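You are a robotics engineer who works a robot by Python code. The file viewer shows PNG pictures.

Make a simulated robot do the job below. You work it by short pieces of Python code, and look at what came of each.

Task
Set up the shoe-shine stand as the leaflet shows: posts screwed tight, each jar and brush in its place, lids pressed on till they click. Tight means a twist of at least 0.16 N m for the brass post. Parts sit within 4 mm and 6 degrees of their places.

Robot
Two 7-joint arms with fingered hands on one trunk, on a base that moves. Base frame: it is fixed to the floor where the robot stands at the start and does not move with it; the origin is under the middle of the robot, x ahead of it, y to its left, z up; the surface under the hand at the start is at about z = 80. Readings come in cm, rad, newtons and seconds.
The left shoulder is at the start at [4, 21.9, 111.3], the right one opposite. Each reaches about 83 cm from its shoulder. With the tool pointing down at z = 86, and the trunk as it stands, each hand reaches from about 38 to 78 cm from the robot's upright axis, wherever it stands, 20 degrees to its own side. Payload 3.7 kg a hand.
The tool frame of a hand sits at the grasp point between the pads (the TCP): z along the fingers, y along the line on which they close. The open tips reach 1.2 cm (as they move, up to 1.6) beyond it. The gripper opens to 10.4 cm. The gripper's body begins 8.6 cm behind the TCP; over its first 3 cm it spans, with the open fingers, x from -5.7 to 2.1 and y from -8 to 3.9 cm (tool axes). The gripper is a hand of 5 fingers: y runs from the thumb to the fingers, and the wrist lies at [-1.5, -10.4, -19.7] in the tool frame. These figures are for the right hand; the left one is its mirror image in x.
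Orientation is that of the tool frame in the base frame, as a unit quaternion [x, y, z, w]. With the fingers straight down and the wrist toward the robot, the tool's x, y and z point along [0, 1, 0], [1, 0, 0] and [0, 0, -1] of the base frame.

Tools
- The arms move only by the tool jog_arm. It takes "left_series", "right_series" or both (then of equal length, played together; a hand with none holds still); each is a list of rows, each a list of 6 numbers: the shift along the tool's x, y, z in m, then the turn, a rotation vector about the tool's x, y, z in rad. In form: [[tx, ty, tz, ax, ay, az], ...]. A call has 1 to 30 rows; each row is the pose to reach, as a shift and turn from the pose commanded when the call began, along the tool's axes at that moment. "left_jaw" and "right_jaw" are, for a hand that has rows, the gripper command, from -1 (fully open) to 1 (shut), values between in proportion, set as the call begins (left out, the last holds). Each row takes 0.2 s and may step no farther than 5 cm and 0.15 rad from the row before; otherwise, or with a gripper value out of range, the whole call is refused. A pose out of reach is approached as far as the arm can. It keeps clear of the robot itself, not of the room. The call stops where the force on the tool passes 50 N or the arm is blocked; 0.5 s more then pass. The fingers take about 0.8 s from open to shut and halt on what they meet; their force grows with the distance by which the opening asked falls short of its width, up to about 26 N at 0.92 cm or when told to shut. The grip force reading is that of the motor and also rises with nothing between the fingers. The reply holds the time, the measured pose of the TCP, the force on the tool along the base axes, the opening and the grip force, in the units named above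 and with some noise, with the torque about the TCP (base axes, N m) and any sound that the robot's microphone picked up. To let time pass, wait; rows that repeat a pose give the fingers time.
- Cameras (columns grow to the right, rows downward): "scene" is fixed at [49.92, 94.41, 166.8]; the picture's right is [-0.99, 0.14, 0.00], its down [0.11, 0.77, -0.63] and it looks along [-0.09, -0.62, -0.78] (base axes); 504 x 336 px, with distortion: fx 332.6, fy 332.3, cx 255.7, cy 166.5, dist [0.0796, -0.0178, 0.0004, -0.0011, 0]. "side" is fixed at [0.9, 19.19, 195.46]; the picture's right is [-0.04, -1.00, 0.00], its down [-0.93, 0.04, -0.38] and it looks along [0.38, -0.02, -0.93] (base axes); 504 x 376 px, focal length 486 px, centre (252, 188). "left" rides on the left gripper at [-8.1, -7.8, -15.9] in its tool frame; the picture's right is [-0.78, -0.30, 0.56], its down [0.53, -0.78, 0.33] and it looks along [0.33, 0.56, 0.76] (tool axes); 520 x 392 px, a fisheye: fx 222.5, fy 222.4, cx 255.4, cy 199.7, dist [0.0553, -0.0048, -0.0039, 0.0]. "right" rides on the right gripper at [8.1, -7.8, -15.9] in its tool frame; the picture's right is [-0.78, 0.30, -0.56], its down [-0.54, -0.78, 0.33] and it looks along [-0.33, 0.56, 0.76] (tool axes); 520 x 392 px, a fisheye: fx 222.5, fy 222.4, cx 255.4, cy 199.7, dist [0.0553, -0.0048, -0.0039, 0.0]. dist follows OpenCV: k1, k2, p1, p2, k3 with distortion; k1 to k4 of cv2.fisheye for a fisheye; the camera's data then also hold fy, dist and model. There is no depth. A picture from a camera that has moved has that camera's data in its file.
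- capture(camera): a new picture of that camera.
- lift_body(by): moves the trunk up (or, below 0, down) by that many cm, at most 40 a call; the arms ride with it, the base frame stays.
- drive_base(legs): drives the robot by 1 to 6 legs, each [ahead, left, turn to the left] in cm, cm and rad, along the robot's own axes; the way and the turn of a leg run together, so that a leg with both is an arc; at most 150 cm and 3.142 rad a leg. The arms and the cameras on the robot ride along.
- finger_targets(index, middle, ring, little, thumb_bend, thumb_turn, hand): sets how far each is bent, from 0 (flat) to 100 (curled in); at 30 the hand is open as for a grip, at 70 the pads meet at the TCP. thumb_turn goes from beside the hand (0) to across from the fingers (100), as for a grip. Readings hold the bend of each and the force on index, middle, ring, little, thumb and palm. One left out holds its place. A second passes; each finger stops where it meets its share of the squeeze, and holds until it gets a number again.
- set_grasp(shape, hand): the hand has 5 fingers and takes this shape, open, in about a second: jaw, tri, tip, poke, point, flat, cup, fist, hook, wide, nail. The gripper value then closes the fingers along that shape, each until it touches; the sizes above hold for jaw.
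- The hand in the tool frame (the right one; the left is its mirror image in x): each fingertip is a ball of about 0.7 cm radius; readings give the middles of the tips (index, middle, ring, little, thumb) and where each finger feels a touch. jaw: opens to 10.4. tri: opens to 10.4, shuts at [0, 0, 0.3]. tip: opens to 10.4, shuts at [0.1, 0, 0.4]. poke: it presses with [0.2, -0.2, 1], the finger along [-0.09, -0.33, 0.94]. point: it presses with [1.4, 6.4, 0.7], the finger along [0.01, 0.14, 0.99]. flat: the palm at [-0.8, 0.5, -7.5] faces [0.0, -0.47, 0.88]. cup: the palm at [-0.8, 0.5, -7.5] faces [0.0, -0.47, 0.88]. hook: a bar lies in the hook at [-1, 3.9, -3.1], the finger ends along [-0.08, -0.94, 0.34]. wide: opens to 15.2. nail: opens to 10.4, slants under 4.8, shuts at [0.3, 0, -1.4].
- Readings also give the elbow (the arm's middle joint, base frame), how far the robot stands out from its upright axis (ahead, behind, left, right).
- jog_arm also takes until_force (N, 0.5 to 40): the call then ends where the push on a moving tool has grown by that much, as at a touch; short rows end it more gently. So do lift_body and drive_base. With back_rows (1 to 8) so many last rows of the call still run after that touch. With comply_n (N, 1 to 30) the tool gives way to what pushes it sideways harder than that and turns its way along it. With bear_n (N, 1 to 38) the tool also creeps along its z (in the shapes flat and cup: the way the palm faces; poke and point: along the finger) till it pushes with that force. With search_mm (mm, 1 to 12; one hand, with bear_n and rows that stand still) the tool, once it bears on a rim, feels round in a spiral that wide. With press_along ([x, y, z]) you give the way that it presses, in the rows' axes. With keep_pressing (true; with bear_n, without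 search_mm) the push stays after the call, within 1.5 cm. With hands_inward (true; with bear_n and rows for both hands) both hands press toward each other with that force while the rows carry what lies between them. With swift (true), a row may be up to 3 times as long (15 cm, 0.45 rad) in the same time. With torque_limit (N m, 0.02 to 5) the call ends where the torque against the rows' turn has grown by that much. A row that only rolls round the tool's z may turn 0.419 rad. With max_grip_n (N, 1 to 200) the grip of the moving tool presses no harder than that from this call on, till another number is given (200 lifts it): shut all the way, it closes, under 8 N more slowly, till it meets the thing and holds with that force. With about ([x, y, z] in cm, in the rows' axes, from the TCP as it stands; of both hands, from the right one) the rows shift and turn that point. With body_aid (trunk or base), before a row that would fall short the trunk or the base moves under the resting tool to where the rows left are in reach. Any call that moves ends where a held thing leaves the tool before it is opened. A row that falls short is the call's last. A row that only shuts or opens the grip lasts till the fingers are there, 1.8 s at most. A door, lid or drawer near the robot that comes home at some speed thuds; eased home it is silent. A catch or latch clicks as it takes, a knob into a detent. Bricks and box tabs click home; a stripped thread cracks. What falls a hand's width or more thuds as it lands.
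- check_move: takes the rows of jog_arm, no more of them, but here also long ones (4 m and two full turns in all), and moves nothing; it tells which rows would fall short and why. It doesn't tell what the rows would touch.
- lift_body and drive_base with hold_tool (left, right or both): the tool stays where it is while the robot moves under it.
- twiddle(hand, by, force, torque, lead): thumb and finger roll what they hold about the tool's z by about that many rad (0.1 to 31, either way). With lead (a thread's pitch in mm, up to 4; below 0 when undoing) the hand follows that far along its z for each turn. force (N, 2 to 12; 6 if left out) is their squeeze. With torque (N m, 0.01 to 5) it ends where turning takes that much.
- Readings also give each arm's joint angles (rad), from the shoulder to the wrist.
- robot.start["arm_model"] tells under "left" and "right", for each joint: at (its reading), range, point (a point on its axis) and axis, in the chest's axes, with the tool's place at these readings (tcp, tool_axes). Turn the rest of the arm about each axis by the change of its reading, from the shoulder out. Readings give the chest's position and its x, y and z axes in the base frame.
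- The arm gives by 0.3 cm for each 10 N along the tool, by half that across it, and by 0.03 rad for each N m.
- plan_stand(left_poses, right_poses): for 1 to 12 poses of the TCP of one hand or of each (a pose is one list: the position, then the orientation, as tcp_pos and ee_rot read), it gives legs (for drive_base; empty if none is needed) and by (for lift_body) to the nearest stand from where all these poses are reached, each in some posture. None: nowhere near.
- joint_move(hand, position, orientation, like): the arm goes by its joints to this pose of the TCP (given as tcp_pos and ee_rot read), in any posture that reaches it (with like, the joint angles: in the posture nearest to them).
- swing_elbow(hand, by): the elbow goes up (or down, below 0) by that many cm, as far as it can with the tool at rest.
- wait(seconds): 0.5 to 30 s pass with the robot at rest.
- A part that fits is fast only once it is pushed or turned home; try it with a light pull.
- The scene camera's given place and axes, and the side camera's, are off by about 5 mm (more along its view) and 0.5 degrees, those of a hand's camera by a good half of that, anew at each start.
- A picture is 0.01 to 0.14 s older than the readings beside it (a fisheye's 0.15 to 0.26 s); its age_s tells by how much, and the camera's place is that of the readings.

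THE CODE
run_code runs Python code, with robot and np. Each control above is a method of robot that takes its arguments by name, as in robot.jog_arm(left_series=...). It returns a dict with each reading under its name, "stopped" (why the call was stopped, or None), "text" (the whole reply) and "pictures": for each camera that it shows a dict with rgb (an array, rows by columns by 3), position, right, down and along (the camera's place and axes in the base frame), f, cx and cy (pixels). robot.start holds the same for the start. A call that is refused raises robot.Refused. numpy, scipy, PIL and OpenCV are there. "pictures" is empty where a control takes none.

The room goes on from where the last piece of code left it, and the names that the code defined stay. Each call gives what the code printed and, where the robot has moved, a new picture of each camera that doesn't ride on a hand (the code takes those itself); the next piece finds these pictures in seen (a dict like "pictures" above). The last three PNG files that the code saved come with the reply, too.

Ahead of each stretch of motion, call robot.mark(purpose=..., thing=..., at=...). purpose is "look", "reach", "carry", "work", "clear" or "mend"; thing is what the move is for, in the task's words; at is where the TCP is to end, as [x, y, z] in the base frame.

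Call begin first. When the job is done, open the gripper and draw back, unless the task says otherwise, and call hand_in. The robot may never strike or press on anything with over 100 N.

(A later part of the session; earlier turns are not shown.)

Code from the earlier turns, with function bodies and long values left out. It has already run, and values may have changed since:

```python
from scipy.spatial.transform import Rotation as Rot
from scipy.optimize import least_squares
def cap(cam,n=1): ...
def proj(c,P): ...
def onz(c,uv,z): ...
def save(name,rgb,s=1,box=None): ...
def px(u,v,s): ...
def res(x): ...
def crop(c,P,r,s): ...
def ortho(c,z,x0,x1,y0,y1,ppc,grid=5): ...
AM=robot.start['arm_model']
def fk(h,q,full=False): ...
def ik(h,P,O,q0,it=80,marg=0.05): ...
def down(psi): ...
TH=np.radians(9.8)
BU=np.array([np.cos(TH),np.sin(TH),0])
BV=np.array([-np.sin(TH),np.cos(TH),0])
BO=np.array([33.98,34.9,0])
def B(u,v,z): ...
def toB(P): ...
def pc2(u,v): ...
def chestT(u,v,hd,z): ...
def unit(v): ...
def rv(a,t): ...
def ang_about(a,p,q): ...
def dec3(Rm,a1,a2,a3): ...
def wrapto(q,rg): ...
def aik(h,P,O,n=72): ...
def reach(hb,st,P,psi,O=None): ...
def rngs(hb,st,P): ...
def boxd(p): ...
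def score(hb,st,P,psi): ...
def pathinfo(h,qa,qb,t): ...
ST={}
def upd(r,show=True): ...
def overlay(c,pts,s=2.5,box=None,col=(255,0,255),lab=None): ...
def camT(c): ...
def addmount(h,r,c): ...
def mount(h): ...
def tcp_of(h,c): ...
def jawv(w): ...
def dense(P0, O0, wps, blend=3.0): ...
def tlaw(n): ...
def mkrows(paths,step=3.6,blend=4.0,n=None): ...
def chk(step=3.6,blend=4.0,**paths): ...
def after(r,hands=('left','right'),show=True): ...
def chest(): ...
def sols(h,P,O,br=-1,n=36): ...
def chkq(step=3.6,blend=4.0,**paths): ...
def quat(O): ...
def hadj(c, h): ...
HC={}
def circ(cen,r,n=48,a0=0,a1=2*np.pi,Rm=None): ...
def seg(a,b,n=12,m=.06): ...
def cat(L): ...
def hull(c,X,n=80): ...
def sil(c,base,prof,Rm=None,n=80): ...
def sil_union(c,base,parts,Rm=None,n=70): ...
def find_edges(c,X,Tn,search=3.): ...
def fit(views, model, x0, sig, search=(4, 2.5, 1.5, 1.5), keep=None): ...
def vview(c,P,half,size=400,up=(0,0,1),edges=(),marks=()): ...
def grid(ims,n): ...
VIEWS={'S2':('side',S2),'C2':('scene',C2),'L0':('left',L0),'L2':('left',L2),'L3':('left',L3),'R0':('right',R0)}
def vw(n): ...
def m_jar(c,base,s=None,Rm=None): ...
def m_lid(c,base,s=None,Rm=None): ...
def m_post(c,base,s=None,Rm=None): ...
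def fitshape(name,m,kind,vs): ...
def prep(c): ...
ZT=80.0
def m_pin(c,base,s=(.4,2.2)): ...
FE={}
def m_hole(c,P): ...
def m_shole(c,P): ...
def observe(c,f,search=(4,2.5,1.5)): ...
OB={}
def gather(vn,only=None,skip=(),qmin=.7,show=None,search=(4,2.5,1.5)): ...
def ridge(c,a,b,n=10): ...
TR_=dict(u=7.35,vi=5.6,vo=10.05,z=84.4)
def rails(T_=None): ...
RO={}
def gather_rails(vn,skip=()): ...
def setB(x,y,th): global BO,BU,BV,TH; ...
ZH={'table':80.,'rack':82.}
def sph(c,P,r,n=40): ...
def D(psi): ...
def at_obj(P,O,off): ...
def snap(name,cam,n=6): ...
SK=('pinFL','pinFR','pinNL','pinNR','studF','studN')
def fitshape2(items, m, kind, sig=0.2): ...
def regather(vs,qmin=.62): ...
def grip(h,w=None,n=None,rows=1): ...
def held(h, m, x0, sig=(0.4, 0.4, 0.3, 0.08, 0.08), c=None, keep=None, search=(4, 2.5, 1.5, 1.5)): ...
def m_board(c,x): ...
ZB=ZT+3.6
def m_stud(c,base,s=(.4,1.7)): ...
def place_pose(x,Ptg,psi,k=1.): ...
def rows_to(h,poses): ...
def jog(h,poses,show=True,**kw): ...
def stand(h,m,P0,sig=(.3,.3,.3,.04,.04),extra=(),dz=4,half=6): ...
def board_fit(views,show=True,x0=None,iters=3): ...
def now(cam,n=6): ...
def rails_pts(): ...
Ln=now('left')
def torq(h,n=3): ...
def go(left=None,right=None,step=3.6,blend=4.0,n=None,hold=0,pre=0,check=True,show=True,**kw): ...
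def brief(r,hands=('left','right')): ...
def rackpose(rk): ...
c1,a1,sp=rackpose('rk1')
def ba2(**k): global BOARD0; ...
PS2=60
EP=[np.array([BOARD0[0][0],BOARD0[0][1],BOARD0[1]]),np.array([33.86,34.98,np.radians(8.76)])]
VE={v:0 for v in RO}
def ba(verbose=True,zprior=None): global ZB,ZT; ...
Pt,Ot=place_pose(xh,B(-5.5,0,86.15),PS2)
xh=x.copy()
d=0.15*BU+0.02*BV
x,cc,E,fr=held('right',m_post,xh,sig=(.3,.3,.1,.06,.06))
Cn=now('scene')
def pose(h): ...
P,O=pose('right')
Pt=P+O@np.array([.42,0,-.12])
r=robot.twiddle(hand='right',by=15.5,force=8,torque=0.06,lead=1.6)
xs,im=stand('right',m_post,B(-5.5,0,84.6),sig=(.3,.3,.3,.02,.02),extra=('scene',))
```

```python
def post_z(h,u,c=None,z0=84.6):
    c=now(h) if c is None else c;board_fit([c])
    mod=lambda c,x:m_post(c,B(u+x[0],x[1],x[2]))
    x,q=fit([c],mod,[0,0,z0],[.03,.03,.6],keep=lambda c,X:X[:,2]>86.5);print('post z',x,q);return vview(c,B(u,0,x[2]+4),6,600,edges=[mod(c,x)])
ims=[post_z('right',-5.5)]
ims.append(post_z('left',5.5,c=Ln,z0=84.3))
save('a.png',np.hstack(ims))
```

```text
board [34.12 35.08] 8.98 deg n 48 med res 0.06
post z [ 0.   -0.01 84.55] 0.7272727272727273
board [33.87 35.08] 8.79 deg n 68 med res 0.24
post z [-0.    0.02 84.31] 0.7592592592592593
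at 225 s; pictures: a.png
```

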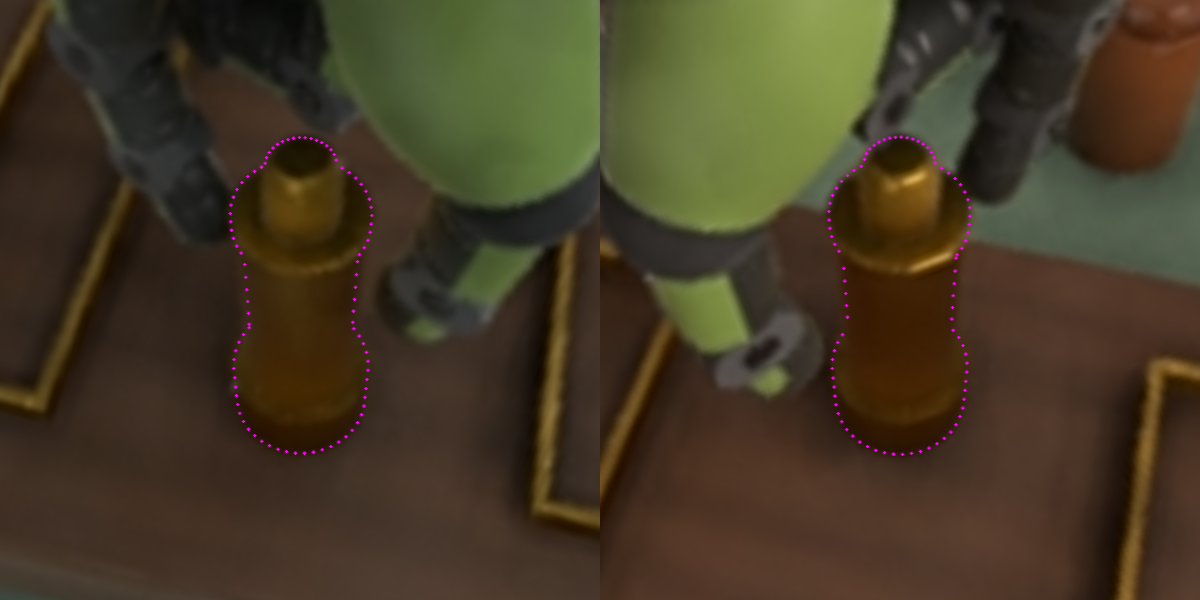

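```python
robot.mark(purpose='work',thing='brass post: screw it tight',at=(pose('right')[0]-[0,0,.2]).tolist())
r=robot.twiddle(hand='right',by=14,force=8,torque=0.06,lead=1.3);after(r,('right',))
save('a.png',post_z('right',-5.5,z0=84.3))
xs,im=stand('right',m_post,B(-5.5,0,84.3),sig=(.3,.3,.03,.01,.01))
```

```text
STOPPED: the twist at the wrist rose to the torque asked for
 + right_mean force [0.18, -0.85, 0.09]
 + fingers rolled 2.67
 + strokes 4
right B [-5.28 -0.1  90.08] psi 60.2 z [-0. -0. -1.] F [-0.4, -0.5, 0.4] T [-0.02, 0.01, -0.03] gap 3.43 ff [0.1, 0.1, 0.1, 0.0, 0.0, 0.0] q [ 1.53  0.2  -1.59  2.16 -2.1   1.12 -2.27]
board [34.01 34.94] 8.90 deg n 53 med res 0.10
post z [ 0.   -0.01 84.51] 0.6909090909090909
stands at B [-5.41  0.02 84.31] tilt [-0.06  0.58] q 0.76 in tool [-0.03  0.    5.83]
at 236 s; pictures: scene, side, a.png
```

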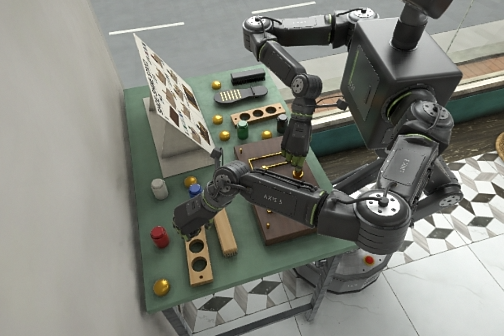

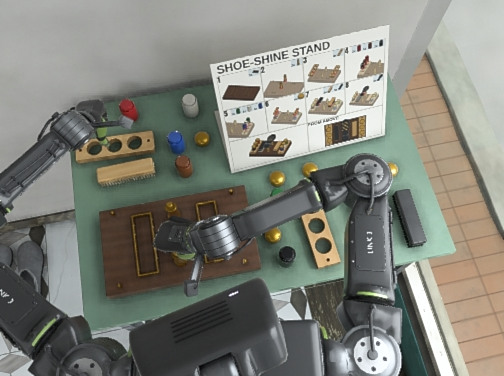

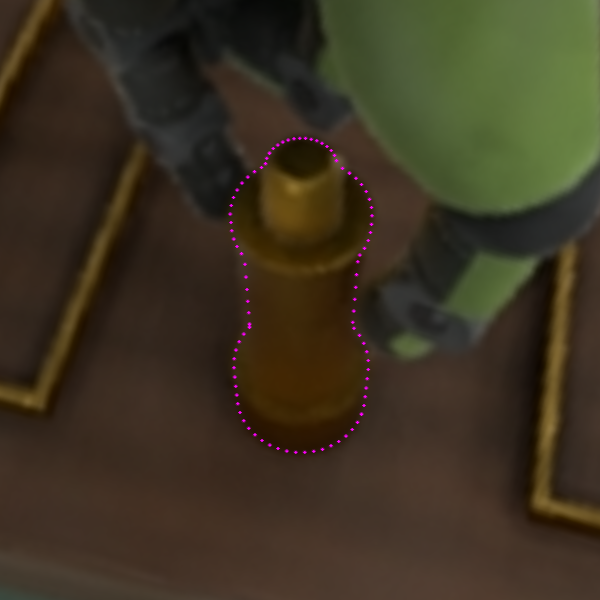

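```python
robot.mark(purpose='work',thing='brass post: screw it tight',at=pose('right')[0].tolist())
r=grip('right',n=200)
rows=[[0,0,0,0,0,0.05*(i+1)] for i in range(20)]
t=robot.check_move(right_series=rows)['text'];print(t[:200])
if t.startswith('every'):
    r=robot.jog_arm(right_series=rows,torque_limit=0.22);after(r,('right',));print(r['right_fingertips'])
```

```text
+ right_mean force [0.56, -0.15, 0.45]
 + right_touch [[0.16, 1.26, 0.4], None, None, None, [0.04, -1.31, 0.2]]
right B [-5.31 -0.04 90.17] psi 59.9 z [ 0. -0. -1.] F [3.1, -0.5, -0.6] T [0.03, -0.03, -0.04] gap 1.81 ff [25.1, 0.0, 0.1, 0.0, 25.4, 0.1] q [ 1.53  0.2  -1.59  2.16 -2.1   1.12 -2.27]
 tips [[0.11, 1.61, 0.42], [-0.9, -0.31, -5.28], [-2.48, -0.72, -6.04], [-3.59, -0.76, -6.64], [-0.06, -1.72, 0.25]] grip 26.0
every row is in reach
right fingertips at the last pose, as now bent (base frame): [[30.2, 34.6, 89.7], [28.5, 33.2, 95.4], [28.5, 31.6, 96.1], [28.6, 30.5, 96.7], [27.0, 33.8, 89.8]]
STOPPED: stopped in row 8 (right hand): the torque grew by the amount asked; the commanded pose is now the measured one
 + right_touch [[0.1, 1.21, 0.39], None, None, None, [-0.18, -1.23, 0.17]]
right B [-5.5   0.15 90.2 ] psi 39.8 z [-0.01  0.   -1.  ] F [0.1, -0.4, -0.2] T [0.03, 0.02, 0.25] gap 1.65 ff [24.3, 0.0, 0.0, 0.0, 27.3, 0.0] q [ 1.52  0.11 -1.59  2.2  -2.24  1.39 -1.84]
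[[0.04, 1.53, 0.4], [-0.89, -0.27, -5.88], [-2.5, -0.4, -6.5], [-3.67, -0.59, -7.06], [-0.45, -1.73, 0.29]]
at 240 s; pictures: scene, side
```

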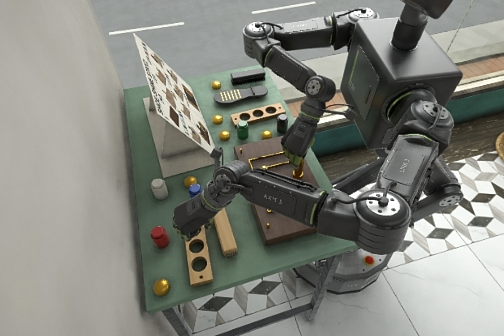

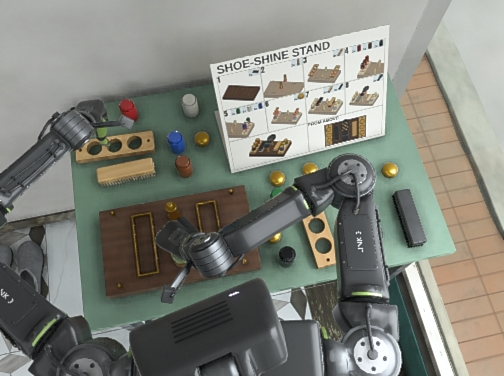

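```python
r=torq('right',2)
setB(*EP[1])
c2,a2,_=rackpose('rk2');Or2=down(a2+90)
t,Rm=chest();qn=np.array(ST['right_joint angles'])
def allsol(h,P,O,br,n=48):
    Q,E,mg=aik(h,Rm.T@(P-t),Rm.T@O,n);k=(np.sign(Q[:,5])==br)&(mg>.12)&(Q[:,1]<1.45)&(Q[:,2]<0.5);return Q[k],E[k]@Rm.T+t,mg[k]
res_=[]
for zl in(97,100):
 for psi in(60,70,80):
  for vv in(0,-6):
    Pa=B(-5.5,vv,zl);Qa,Ea,_=allsol('right',Pa,D(psi),1)
    if not len(Qa): continue
    for i in np.argsort(np.abs(Qa[:,:4]-qn[:4]).sum(1))[:1]:
      for zb in(93,98):
        Qb,Eb,mb=allsol('right',np.r_[c2[:2],zb],Or2,-1)
        for qb,eb in zip(Qb,Eb):
            dv,sk,P=pathinfo('right',Qa[i],qb,t);res_.append((dv,sk,zl,psi,vv,zb,Qa[i],qb,eb,P[10]))
res_.sort(key=lambda r:r[0])
for r_ in res_[:8]: print('%.1f %.1f'%r_[:2],*r_[2:])
```

```text
[0.24 0.26] mean [ 0.01 -0.01  0.25] F [1.05, -2.07, -0.09]
18.6 -0.3 97 80 -6 93 [ 2.48  0.18 -2.27  2.16 -0.36  0.23  2.5 ] [ 2.17  1.07 -2.27  1.98  2.4  -1.03 -1.26] [ 18.75 -26.99 119.77] [ 50.23  16.42 101.94]
19.0 0.0 97 80 -6 98 [ 2.48  0.18 -2.27  2.16 -0.36  0.23  2.5 ] [ 2.4   1.   -2.41  1.96  2.56 -1.08 -1.29] [ 17.63 -26.01 123.8 ] [ 51.14  14.44 104.14]
19.1 -0.3 97 80 -6 93 [ 2.48  0.18 -2.27  2.16 -0.36  0.23  2.5 ] [ 1.98  1.12 -2.03  1.98  2.29 -1.11 -1.17] [ 18.67 -27.79 116.69] [ 50.03  18.55 102.72]
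19.4 -0.2 97 80 -6 93 [ 2.48  0.18 -2.27  2.16 -0.36  0.23  2.5 ] [ 1.74  1.16 -1.73  1.98  2.19 -1.2  -1.09] [ 18.69 -28.19 113.53] [ 49.54  21.08 103.55]
19.6 0.0 97 80 -6 98 [ 2.48  0.18 -2.27  2.16 -0.36  0.23  2.5 ] [ 2.25  1.07 -2.2   1.96  2.44 -1.15 -1.19] [ 17.91 -27.08 120.84] [ 51.05  16.3  104.91]
19.7 -0.1 97 80 -6 93 [ 2.48  0.18 -2.27  2.16 -0.36  0.23  2.5 ] [ 1.48  1.16 -1.41  1.98  2.11 -1.29 -1.03] [ 18.81 -28.19 110.34] [ 48.89  23.66 104.57]
20.0 0.0 97 80 -6 98 [ 2.48  0.18 -2.27  2.16 -0.36  0.23  2.5 ] [ 2.04  1.12 -1.94  1.96  2.34 -1.22 -1.1 ] [ 18.29 -27.76 117.78] [ 50.69  18.62 105.62]
20.1 -0.0 97 80 -6 93 [ 2.48  0.18 -2.27  2.16 -0.36  0.23  2.5 ] [ 1.23  1.12 -1.11  1.98  2.03 -1.39 -0.97] [ 19.01 -27.78 107.19] [ 48.24  25.95 105.78]
at 241 s; pictures: scene, side
```

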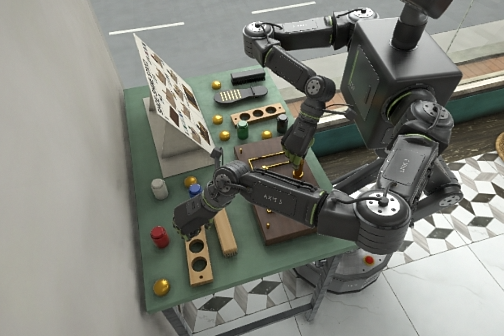

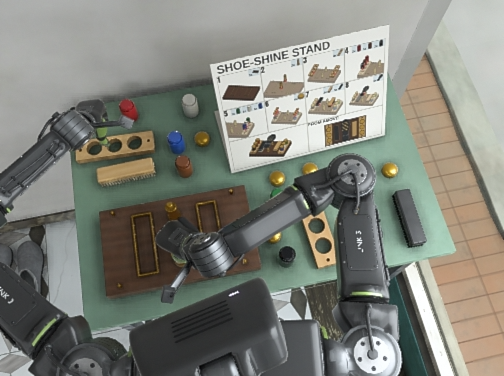

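```python
from scipy.optimize import minimize
def fkb(h,Qs):
    m=AM[h];n=len(Qs);Rm_=np.tile(np.eye(3),(n,1,1));t_=np.zeros((n,3));pts=[]
    for i in range(7):
        p=np.array(m['point'][i]);a=unit(m['axis'][i]);pts.append(Rm_@p+t_);Ri=rv(a,Qs[:,i]-m['at'][i])
        t_=t_+np.einsum('nij,nj->ni',Rm_,p-Ri@p);Rm_=Rm_@Ri
    return Rm_@np.array(m['tcp'])+t_,Rm_@np.array(m['tool_axes']).T,np.stack(pts,1)
Pa=B(-5.5,0,97.5);Qa,Ea,_=allsol('right',Pa,D(55),1);qa=Qa[np.argmin(np.abs(Qa-qn).sum(1))];print(qa)
Qb,Eb,mb=allsol('right',np.r_[c2[:2],93],Or2,-1)
rgR=np.array(AM['right']['range']);ss=np.linspace(0,1,15)[:,None]
def evalp(qm,qb,det=False):
    Qs=np.vstack([qa+(qm-qa)*ss,(qm+(qb-qm)*ss)[1:]]);P,O,pts=fkb('right',Qs);Pw=P@Rm.T+t
    Lp=np.linalg.norm(np.diff(P,axis=0),axis=1).sum();La=np.linalg.norm(Rot.from_matrix(np.einsum('nij,nkj->nik',O[1:],O[:-1])).as_rotvec(),axis=1).sum()
    tips=np.concatenate([Pw+O@np.array(o_) for o_ in([0,3,1],[0,-3,1],[-5,0,-3])]);cam=P+O@np.array([8.1,-7.8,-15.9]);wr=pts[:,5]
    vb=(tips-BO)@BV;zmin=np.where(vb>-10,96.,91.);ub=(tips-BO)@BU
    pen=np.maximum(0,zmin-tips[:,2]).sum()+np.maximum(0,ub-(8+(tips[:,2]-80)*.58)).sum()+np.maximum(0,7-boxd(cam)).sum()+np.maximum(0,9-boxd(wr)).sum()+np.maximum(0,9-boxd(pts[:,3])).sum()
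    if det: return Lp,La,pen,Pw,O,pts@Rm.T+t
    return Lp+12*La+3*pen+1.0*np.abs(qm-qa).sum()
best=[]
for qb,eb in zip(Qb,Eb):
    if not 108<eb[2]<122: continue
    for s in(0,1):
        q0=(qa+qb)/2;q0[5]=-.2
        if s: q0[0]=2.4;q0[2]=-2.2
        bd=[(rgR[i,0]+.15,rgR[i,1]-.15) for i in range(7)];bd[5]=(-1.2,-.12)
        o=minimize(evalp,q0,args=(qb,),bounds=bd,method='L-BFGS-B',options=dict(maxiter=60));best.append((o.fun,o.x,qb))
best.sort(key=lambda b:b[0])
for f,qm,qb in best[:3]: print('%.1f'%f,qm,qb,evalp(qm,qb,True)[:3])
f,qm,qb=best[0];Lp,La,pen,Pw,O,pts=evalp(qm,qb,True)
for i in range(0,29,2): print(toB(Pw[i]),'z',O[i][:,2],'y',O[i][:,1],'elbow',pts[i,3])
```

```text
[ 1.56  0.15 -1.35  2.16 -1.96  1.36 -2.23]
188.5 [ 1.54  1.32 -1.57  2.36  0.68 -0.12 -0.13] [ 1.48  1.16 -1.41  1.98  2.11 -1.29 -1.03] (np.float64(81.76196474921835), np.float64(6.555431986296471), np.float64(6.741900379769234))
188.5 [ 1.55  1.35 -1.57  2.36  0.84 -0.12 -0.23] [ 1.74  1.16 -1.73  1.98  2.19 -1.2  -1.09] (np.float64(82.12737230915825), np.float64(6.517736136007643), np.float64(6.749489348808037))
188.5 [ 1.65  1.33 -1.63  2.36  0.74 -0.12 -0.08] [ 1.98  1.12 -2.03  1.98  2.29 -1.11 -1.17] (np.float64(81.58602830608801), np.float64(6.549983967232134), np.float64(6.756121389424258))
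[-5.5 -0.  97.5] z [ 0.  0. -1.] y [0.44 0.9  0.  ] elbow [ 35.89  -2.72 111.38]
[-11.44  -1.64  97.61] z [-0.53  0.12 -0.84] y [ 0.59  0.77 -0.26] elbow [ 34.99  -7.93 111.26]
[-14.86  -2.21 101.86] z [-0.84  0.37 -0.41] y [ 0.55  0.58 -0.6 ] elbow [ 33.24 -12.93 111.17]
[-13.66  -2.76 107.95] z [-0.74  0.67  0.11] y [ 0.25  0.42 -0.87] elbow [ 30.69 -17.57 111.11]
[ -8.03  -5.04 112.83] z [-0.26  0.85  0.46] y [-0.2   0.41 -0.89] elbow [ 27.4  -21.72 111.07]
[ -0.5  -10.19 114.13] z [0.36 0.81 0.46] y [-0.57  0.58 -0.58] elbow [ 23.46 -25.27 111.06]
[  5.38 -17.75 111.23] z [0.81 0.58 0.11] y [-0.58  0.81 -0.08] elbow [ 18.99 -28.11 111.08]
[  6.96 -25.74 105.35] z [ 0.86  0.33 -0.4 ] y [-0.18  0.91  0.37] elbow [ 14.1  -30.18 111.13]
[  9.09 -28.82 102.64] z [ 0.83  0.19 -0.52] y [-0.01  0.95  0.32] elbow [ 14.8  -29.94 111.06]
[  9.71 -31.37  99.53] z [ 0.76  0.07 -0.65] y [0.11 0.97 0.23] elbow [ 15.49 -29.68 110.97]
[  8.93 -33.15  96.52] z [ 0.64 -0.01 -0.77] y [0.16 0.98 0.12] elbow [ 16.17 -29.42 110.87]
[  6.95 -34.08  94.04] z [ 0.49 -0.06 -0.87] y [0.15 0.99 0.02] elbow [ 16.84 -29.13 110.76]
[  4.1  -34.24  92.49] z [ 0.33 -0.07 -0.94] y [ 0.07  1.   -0.05] elbow [ 17.51 -28.83 110.63]
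[  0.73 -33.83  92.11] z [ 0.16 -0.05 -0.99] y [-0.06  1.   -0.06] elbow [ 18.16 -28.52 110.49]
[ -2.79 -33.16  92.98] z [ 0.  0. -1.] y [-0.22  0.98  0.  ] elbow [ 18.81 -28.19 110.34]
at 241 s; pictures: none, as the robot has not moved
```

```python
P,O=pose('right');park=B(2,-52,99)
robot.mark(purpose='clear',thing='near brass post',at=park.tolist())
r=go(right=[(P+[0,0,7],D(45)),(B(-3,-20,99),D(40)),(park,D(15))],pre=1,blend=3.5,right_jaw=jawv(4.6),hold=1)
robot.mark(purpose='reach',thing='left jar rack',at=np.r_[c1[:2],81.8].tolist())
r=robot.set_grasp(shape='tri',hand='left');after(r,('left',));print(r['left_fingertips'],r['left_bend'])
snap('R9','right');gather('R9',skip=SK,qmin=.72);snap('L9','left');gather('L9',skip=SK,qmin=.75)
save('a.png',VIEWS['R9'][1]['rgb'],2.5);save('b.png',VIEWS['L9'][1]['rgb'],2.5)
```

```text
NOT MOVED: right hand would fall short: row 16, 17, 18, 19 (row 16: joint 7 at its end (1 is at the shoulder); short by 1.3 cm and 0.017 rad; another posture of the arm reaches the last pose; with body_aid the robot looks for a place from which the rows are in reach)
right fingertips at the last pose, as now bent (base frame): [[45.1, -15.5, 98.4], [43.8, -17.2, 104.7], [44.3, -18.7, 105.3], [44.6, -19.9, 105.9], [42.1, -17.2, 98.5]]
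Traceback (most recent call last):
  File "code54", line 4, in <module>
    r=go(right=[(P+[0,0,7],D(45)),(B(-3,-20,99),D(40)),(park,D(15))],pre=1,blend=3.5,right_jaw=jawv(4.6),hold=1)
  File "code39", line 7, in go
    if not t.startswith('every row is in reach'): print('NOT MOVED:',t);raise RuntimeError('reach')
                                                                        ^^^^^^^^^^^^^^^^^^^^^^^^^^^
RuntimeError: reach
at 241 s; pictures: scene, side
```

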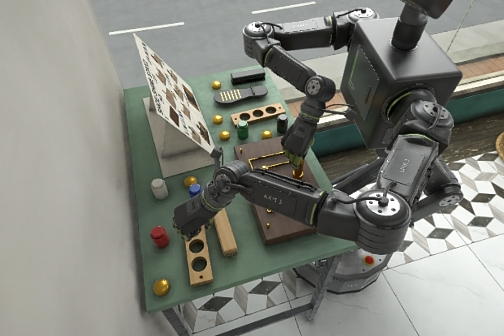

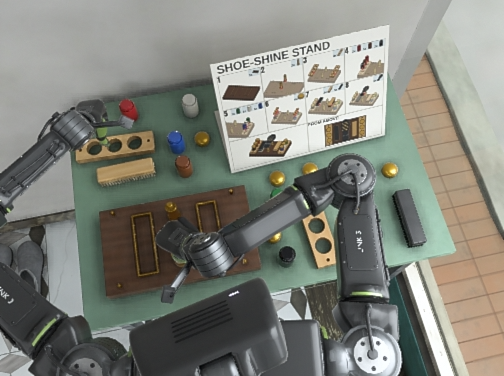

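```python
park=B(4,-51,98)
robot.mark(purpose='clear',thing='near brass post',at=park.tolist())
r=go(right=[(P+[0,0,7],D(42)),(B(-2,-20,98),D(25)),(park,D(-15))],pre=1,blend=3.5,right_jaw=jawv(4.6),hold=1)
robot.mark(purpose='reach',thing='left jar rack',at=np.r_[c1[:2],81.8].tolist())
r=robot.set_grasp(shape='tri',hand='left');after(r,('left',));print(r['left_fingertips'],r['left_bend'])
snap('R9','right');gather('R9',skip=SK,qmin=.72);snap('L9','left');gather('L9',skip=SK,qmin=.75)
save('a.png',VIEWS['R9'][1]['rgb'],2.5);save('b.png',VIEWS['L9'][1]['rgb'],2.5)
```

```text
right B [  3.74 -51.13  97.75] psi -15.3 z [ 0.    0.01 -1.  ] F [-0.1, 0.4, 1.3] T [-0.01, 0.0, 0.03] gap 4.65 ff [0.1, 0.0, 0.1, 0.0, 0.0, 0.1] q [ 1.48  1.43 -1.26  2.06 -1.92  1.29 -2.37]
left B [27.89 12.82 91.02] psi -2.9 z [ 0. -0. -1.] F [-0.9, 0.5, -0.1] T [-0.01, -0.02, 0.02] gap 9.46 ff [0.0, 0.0, 0.0, 0.0, 0.0, 0.1] q [ 1.77  0.92 -1.88  1.59  1.17 -0.98  0.95]
[[-0.83, 5.88, 0.27], [0.91, 5.37, 0.42], [2.5, -0.74, -5.52], [3.62, -0.99, -6.26], [-0.05, -5.88, 0.22]] [30.0, 34.0, 95.0, 96.0, 34.0, 98.0]
R9  green(-0.0,0.5) lid4(-0.3,-1.2) rk2_1(0.6,1.2) rk2_2(0.5,0.9) rk2_3(0.5,0.8) rk2_4(0.6,0.5)
L9  red(-0.1,0.3) white(-0.2,0.5) blue(-0.5,0.6) brown(-0.4,0.3) rk1_0(-0.4,0.4) rk1_1(-0.3,0.3) rk1_2(-0.2,0.2)
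at 248 s; pictures: scene, side, a.png, b.png
```

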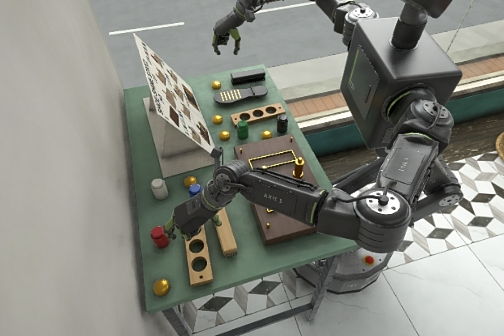

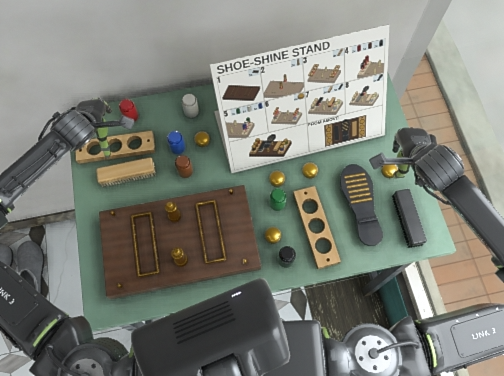

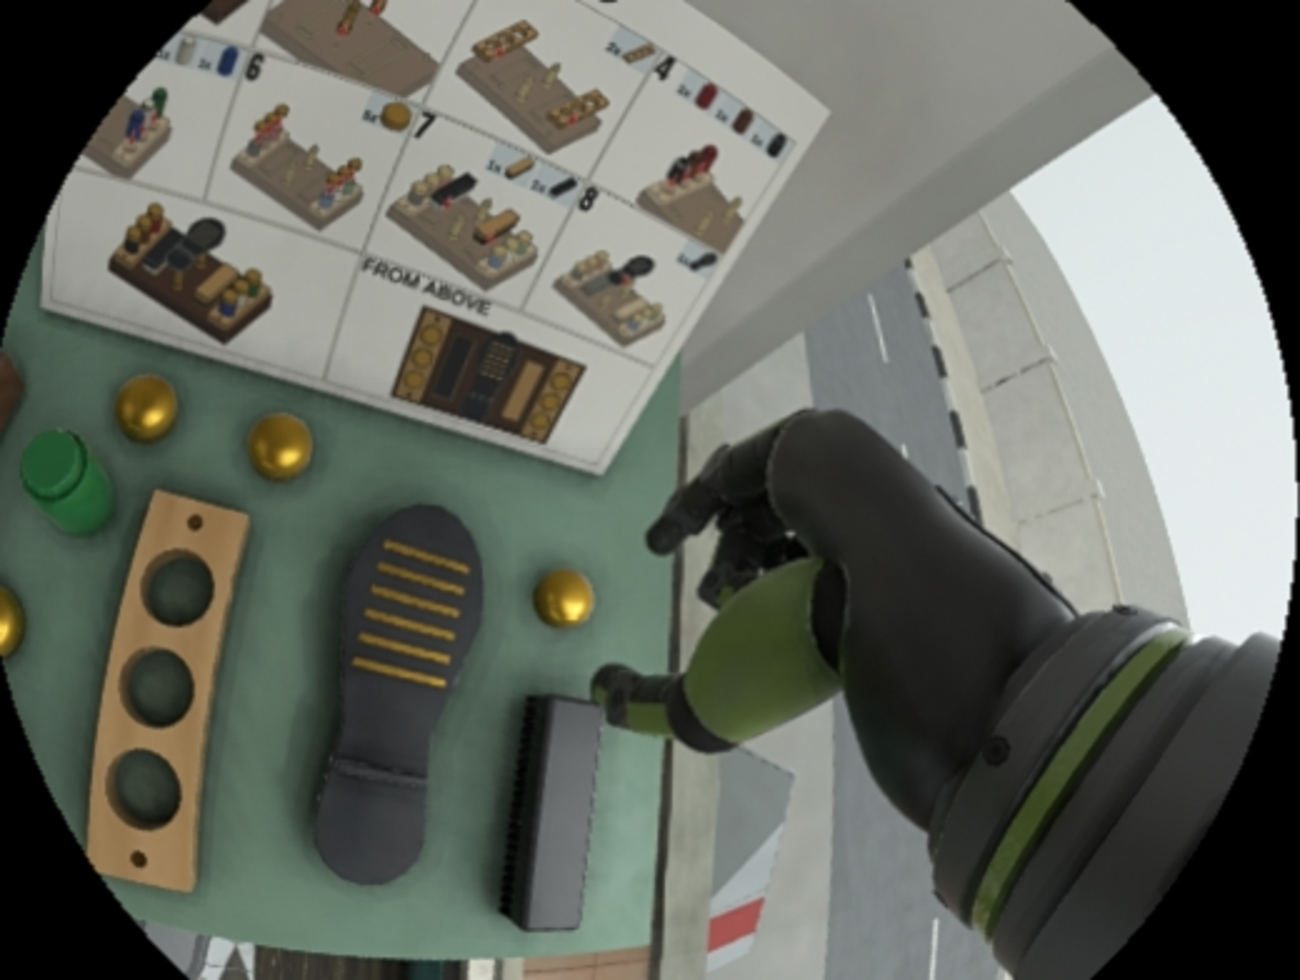

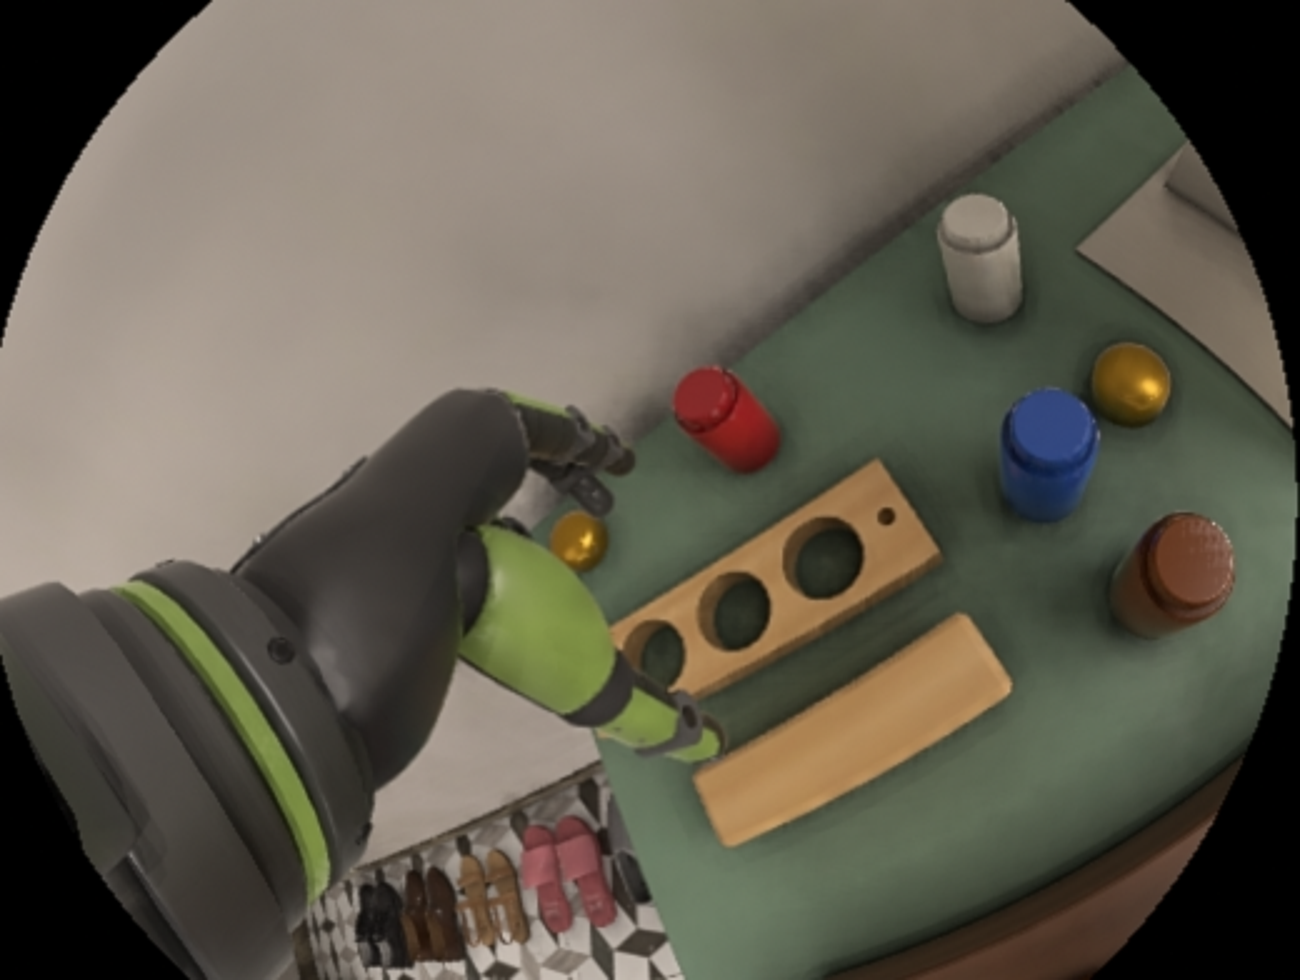

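```python
import inspect,textwrap
# per-view pose noise is about 0.08 cm: rebuild ba with that
def ba(verbose=True,zprior=None):
    global ZT,ZB
    fn=[n for n in FE if not n.startswith(('pin','stud')) and sum(1 for k in OB if k[1]==n)>=1];cn=['side','scene','left','right'];vn=[v for v in VIEWS if RO.get(v) or any(k[0]==v for k in OB)]
    x0=np.r_[np.concatenate([HC[k] for k in cn]),ZH['table'],ZH['rack'],TR_['u'],TR_['vi'],TR_['vo'],TR_['z'],np.concatenate(EP),np.concatenate([FE[n]['P'][:2] for n in fn]),np.zeros(6*len(vn))]
    i1=30+3*len(EP);i0=i1+2*len(fn)
    OV={v:[(fn.index(n),uv) for (v_,n),uv in OB.items() if v_==v and n in fn] for v in vn}
    dz=np.array([FE[n]['dz'] for n in fn]);isr=np.array([n.startswith('rk') for n in fn])
    RA={v:[np.array([o_[k] for o_ in RO[v]]) for k in range(4)] for v in vn if RO.get(v)}
    def rr(x,det=False):
        r=[];info=[]
        P=np.c_[x[i1:i0].reshape(-1,2),np.where(isr,x[25],x[24])+dz];Lr=np.array(rails(dict(u=x[26],vi=x[27],vo=x[28])))
        for j,v in enumerate(vn):
            k,c=VIEWS[v];e=x[i0+6*j:i0+6*j+6];HC[k]=x[6*cn.index(k):][:6]+e;c=hadj(c,k);a=np.zeros(0);b=np.zeros(0)
            if OV[v]: a=(proj(c,P[[o_[0] for o_ in OV[v]]])-np.array([o_[1] for o_ in OV[v]])).ravel();r.append(a/.2)
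            if v in RA:
                I,f,uv,nn=RA[v];f=f[:,None];q=Lr[I,0]*(1-f)+Lr[I,1]*f;bx,by,bt=x[30+3*VE[v]:][:3];cs_,sn=np.cos(bt),np.sin(bt)
                X=np.c_[bx+cs_*q[:,0]-sn*q[:,1],by+sn*q[:,0]+cs_*q[:,1],np.full(len(q),x[29])]
                b=((proj(c,X)-uv)*nn).sum(1);r.append(b/.6)
            r.append(e/np.array([.08]*3+[.0015]*3)*(1 if k in('left','right') else 20));info.append((v,a,b,e))
        for i,s in enumerate([1,1,.55,.55]): r+=[x[6*i:6*i+3]/(.5*s*np.array([1,1,1.4])),x[6*i+3:6*i+6]/(.0087*s)]
        if zprior: r.append([(x[24]-zprior[0])/zprior[1]])
        return info if det else np.concatenate(r)
    o=least_squares(rr,x0,loss='soft_l1',f_scale=2.,x_scale='jac',max_nfev=15);x=o.x;info=rr(x,True)
    for i,k in enumerate(cn): HC[k]=x[6*i:6*i+6].copy()
    ZH['table'],ZH['rack']=x[24:26];ZT=x[24];ZB=ZT+3.7;TR_.update(u=x[26],vi=x[27],vo=x[28],z=x[29])
    for i in range(len(EP)): EP[i]=x[30+3*i:33+3*i].copy()
    setB(*EP[-1])
    for j,n in enumerate(fn): FE[n]['P']=np.r_[x[i1+2*j:i1+2*j+2],x[25] if isr[j] else x[24]]
    if verbose:
        sd=np.sqrt(np.diag(np.linalg.pinv(o.jac.T@o.jac)))
        for i,k in enumerate(cn): print(k,HC[k]*[1,1,1,57.3,57.3,57.3],'sd',sd[6*i:6*i+6]*[1,1,1,57.3,57.3,57.3])
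        print('ZT %.2f rack %.2f'%tuple(x[24:26]),'board',BO,'%.2f'%np.degrees(TH),{k:round(float(v),2) for k,v in TR_.items()},'sd z %.2f'%sd[24])
        print('; '.join('%s %.2f/%.2f'%(v,np.sqrt(np.mean(a**2)) if len(a) else 0,np.median(np.abs(b)) if len(b) else 0) for v,a,b,e in info))
EP.append(EP[-1].copy());snap('S9','side',10);snap('C9','scene',10);board_fit([vw('S9'),vw('C9')]);EP[-1]=np.array([BO[0],BO[1],TH])
for v in('S9','C9'): gather_rails(v);VE[v]=2
ba()
def Rz(a): return Rot.from_euler('z',a).as_matrix()
def boxpts(cen,yaw,L,Wd,z0,z1): return np.array([np.r_[cen[:2],0]+Rz(yaw)@[sx*L/2,sy*Wd/2,z] for z in(z0,z1) for sx,sy in((1,1),(1,-1),(-1,-1),(-1,1))])
def m_rect(c,cen,yaw,L,Wd,z):
    C=boxpts(cen,yaw,L,Wd,z,z);return cat([seg(C[i],C[(i+1)%4],20 if i%2 else 8,.1) for i in range(4)])
c1,a1,_=rackpose('rk1');c2,a2,_=rackpose('rk2')
x,q=fit([vw(v) for v in('L9','L7','L2','S9')],lambda c,x:m_rect(c,c1,np.radians(a1),x[0],x[1],ZH['rack']),[20.6,5.6],[.3,.3]);print('rack',x,q)
x,q=fit([vw(v) for v in('R9','R0','S9')],lambda c,x:m_rect(c,c2,np.radians(a2),x[0],x[1],ZH['rack']),[20.6,5.6],[.3,.3]);print('rack',x,q)
RKW=x[1]
def m_brush(c,x): return m_rect(c,x[:2],x[2],x[3],x[4],x[5])
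bw0=[52.6,48.5,np.radians(101),13.6,3.6,ZT+3.8]
x=np.array(bw0)
cc=vw('L9');cs4=np.array([onz(cc,px(*p,2.5),ZT+3.8) for p in[(964,613),(1013,687),(728,848),(694,775)]]);print(cs4)
x[:2]=cs4.mean(0)[:2];d=cs4[2]+cs4[3]-cs4[0]-cs4[1];x[2]=np.arctan2(d[1],d[0])
xbw,q=fit([vw(v) for v in('L9','L7','L2','S9','L0')],m_brush,x,[.5,.5,.05,.4,.3,.5]);print('brush',xbw,np.degrees(xbw[2]),q,toB(np.r_[xbw[:2],0]),toB(c1))
save('a.png',np.hstack([vview(vw(v),np.r_[xbw[:2],82]+[3,1,0],12,800,edges=[m_brush(0,xbw),m_rect(0,c1,np.radians(a1),20.6,RKW,ZH['rack'])]) for v in('L9','L2')]))
```

```text
board [33.93 34.91] 8.94 deg n 80 med res 0.04
side [ 0.64  0.28  0.32  0.05 -0.11 -0.02] sd [0.23 0.29 0.25 0.13 0.1  0.08]
scene [ 0.25  0.09  0.07 -0.13 -0.11 -0.04] sd [0.23 0.23 0.24 0.09 0.11 0.09]
left [ 0.18  0.29 -0.85 -0.13 -0.39  0.14] sd [0.15 0.11 0.2  0.08 0.08 0.08]
right [-0.29 -0.19 -0.41 -0.32 -0.17  0.03] sd [0.16 0.12 0.21 0.12 0.14 0.11]
ZT 80.45 rack 82.30 board [33.95 34.91  0.  ] 8.89 {'u': 7.29, 'vi': 5.59, 'vo': 9.98, 'z': 85.09} sd z 0.26
S2 0.10/0.08; C2 0.10/0.07; L0 0.13/0.05; L2 0.09/0.06; L3 0.21/0.07; R0 0.13/0.05; L4 0.06/0.14; R4 0.09/0.00; L5 0.16/0.06; L7 0.03/0.00; R8 0.00/0.06; S8 0.00/0.04; C8 0.00/0.10; R9 0.35/0.00; L9 0.05/0.00; S9 0.00/0.04; C9 0.00/0.07
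rack [19.94  5.6 ] 0.84375
rack [20.04  5.63] 0.6309523809523809
[[55.46 42.19 84.25]
 [52.07 41.56 84.25]
 [49.47 54.72 84.25]
 [53.03 55.49 84.25]]
brush [52.56 48.66  1.76 13.94  3.85 83.88] 100.68264881185208 0.8785714285714286 [20.52 10.71  0.  ] [28.76 13.01 82.3 ]
at 248 s; pictures: a.png
```

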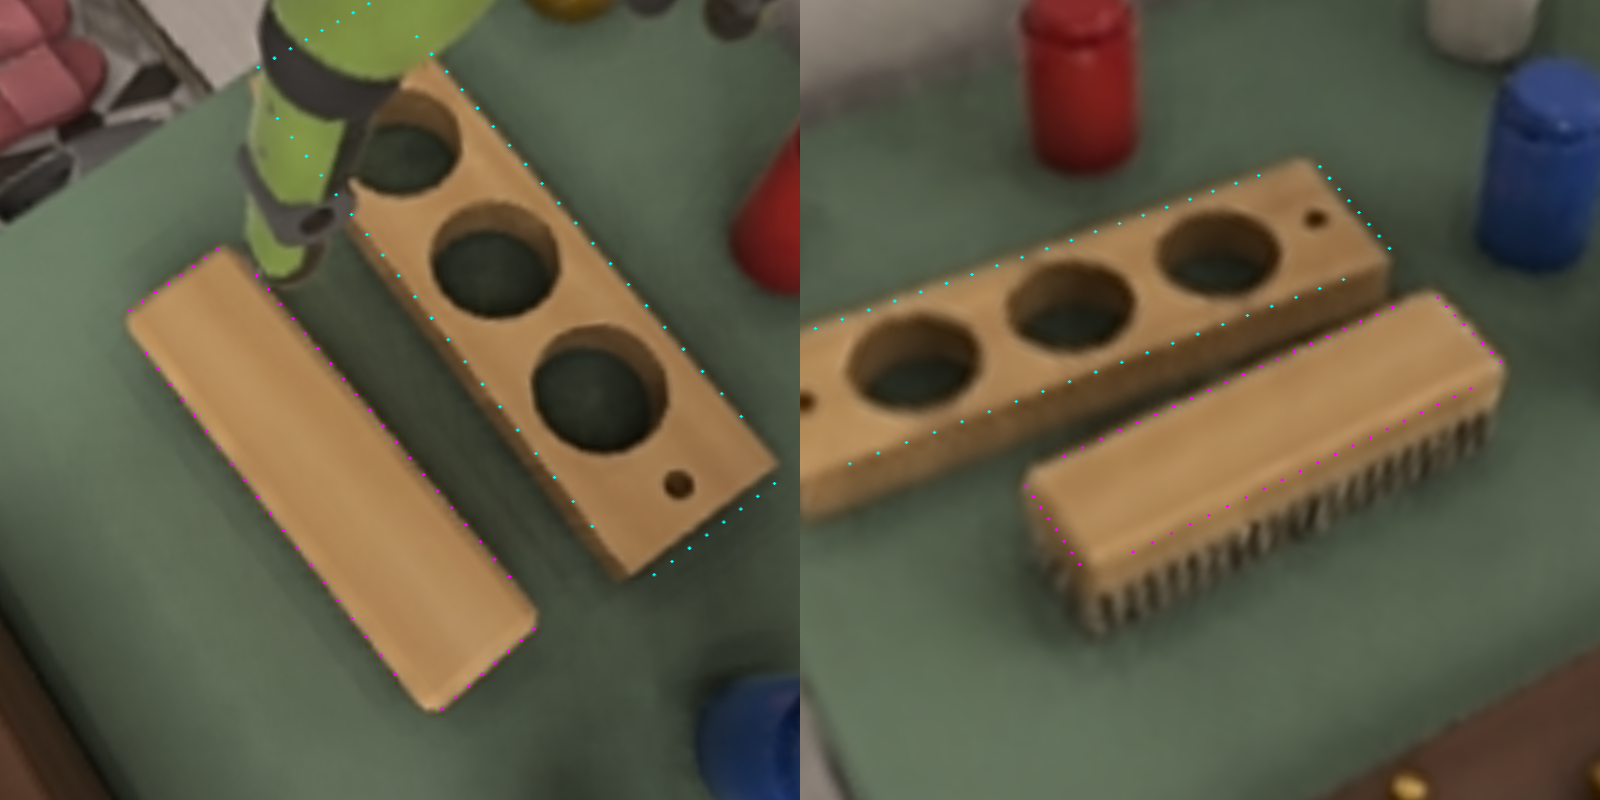

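```python
Or1=down(a1-90);g=np.r_[c1[:2],81.85]
robot.mark(purpose='reach',thing='left jar rack',at=g.tolist())
r=go(left=[(g+[0,0,4.5],Or1),(g,Or1)],step=2.2,blend=2,left_jaw=jawv(7.2),hold=1);print(r['left_fingertips'])
def m_rackf(c,cen,Rm_):
    # cen: middle of the top face; Rm_: x along the rack, z up
    L=[circ(cen+Rm_@[s,0,0],2.08,36,Rm=Rm_) for s in(-5.19,0,5.19)]+[circ(cen+Rm_@[s,0,0],.45,14,Rm=Rm_) for s in(-8.77,8.77)]
    C=[cen+Rm_@[sx*10,sy*2.8,0] for sx,sy in((1,1),(1,-1),(-1,-1),(-1,1))]
    return cat(L+[seg(C[i],C[(i+1)%4],24 if i%2 else 8,.08) for i in range(4)])
def handmask(c):
    im=np.asarray(c['rgb'],np.float32);return im
def held_rack(h,x0,sig=(.4,.4,.15,.03,.03,.04),c=None,keep=None):
    raw=prep(cap(h,5)) if c is None else c;cc=hadj(raw,h);P,O=tcp_of(h,raw)
    def fr(x): return P+O@x[:3],O@Rot.from_rotvec(x[3:]).as_matrix()@np.diag([1,-1,-1.])
    mod=lambda c,x:m_rackf(c,*fr(x))
    if keep is None: keep=lambda c,X:((X-P)@O[:,0])<1.0
    x,q=fit([cc],mod,x0,sig,(4,2.5,1.5,1.2),keep=keep);print('rack in tool',x[:3],'rot deg',np.degrees(x[3:]),'q %.2f'%q)
    return x,cc,mod(cc,x),fr(x)
x,cc,E,fr=held_rack('left',[0,0,g[2]-ZH['rack'],0,0,0],sig=(.4,.4,.2,.005,.005,.04))
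save('a.png',overlay(cc,E[0],3))
```

```text
left B [28.78 12.9  81.77] psi -2.2 z [ 0. -0. -1.] F [-0.9, -0.2, -0.4] T [-0.02, 0.01, 0.03] gap 7.29 ff [0.0, 0.0, 0.1, 0.0, 0.0, 0.1] q [ 1.58  0.87 -1.92  1.5   1.02 -0.81  1.06]
[[-0.94, 4.33, 0.41], [0.9, 4.31, 0.33], [2.5, -0.74, -5.52], [3.62, -0.99, -6.26], [0.02, -4.37, 0.3]]
rack in tool [ 0.09  0.04 -0.31] rot deg [ 0.09  0.02 -0.01] q 0.95
at 250 s; pictures: scene, side, a.png
```

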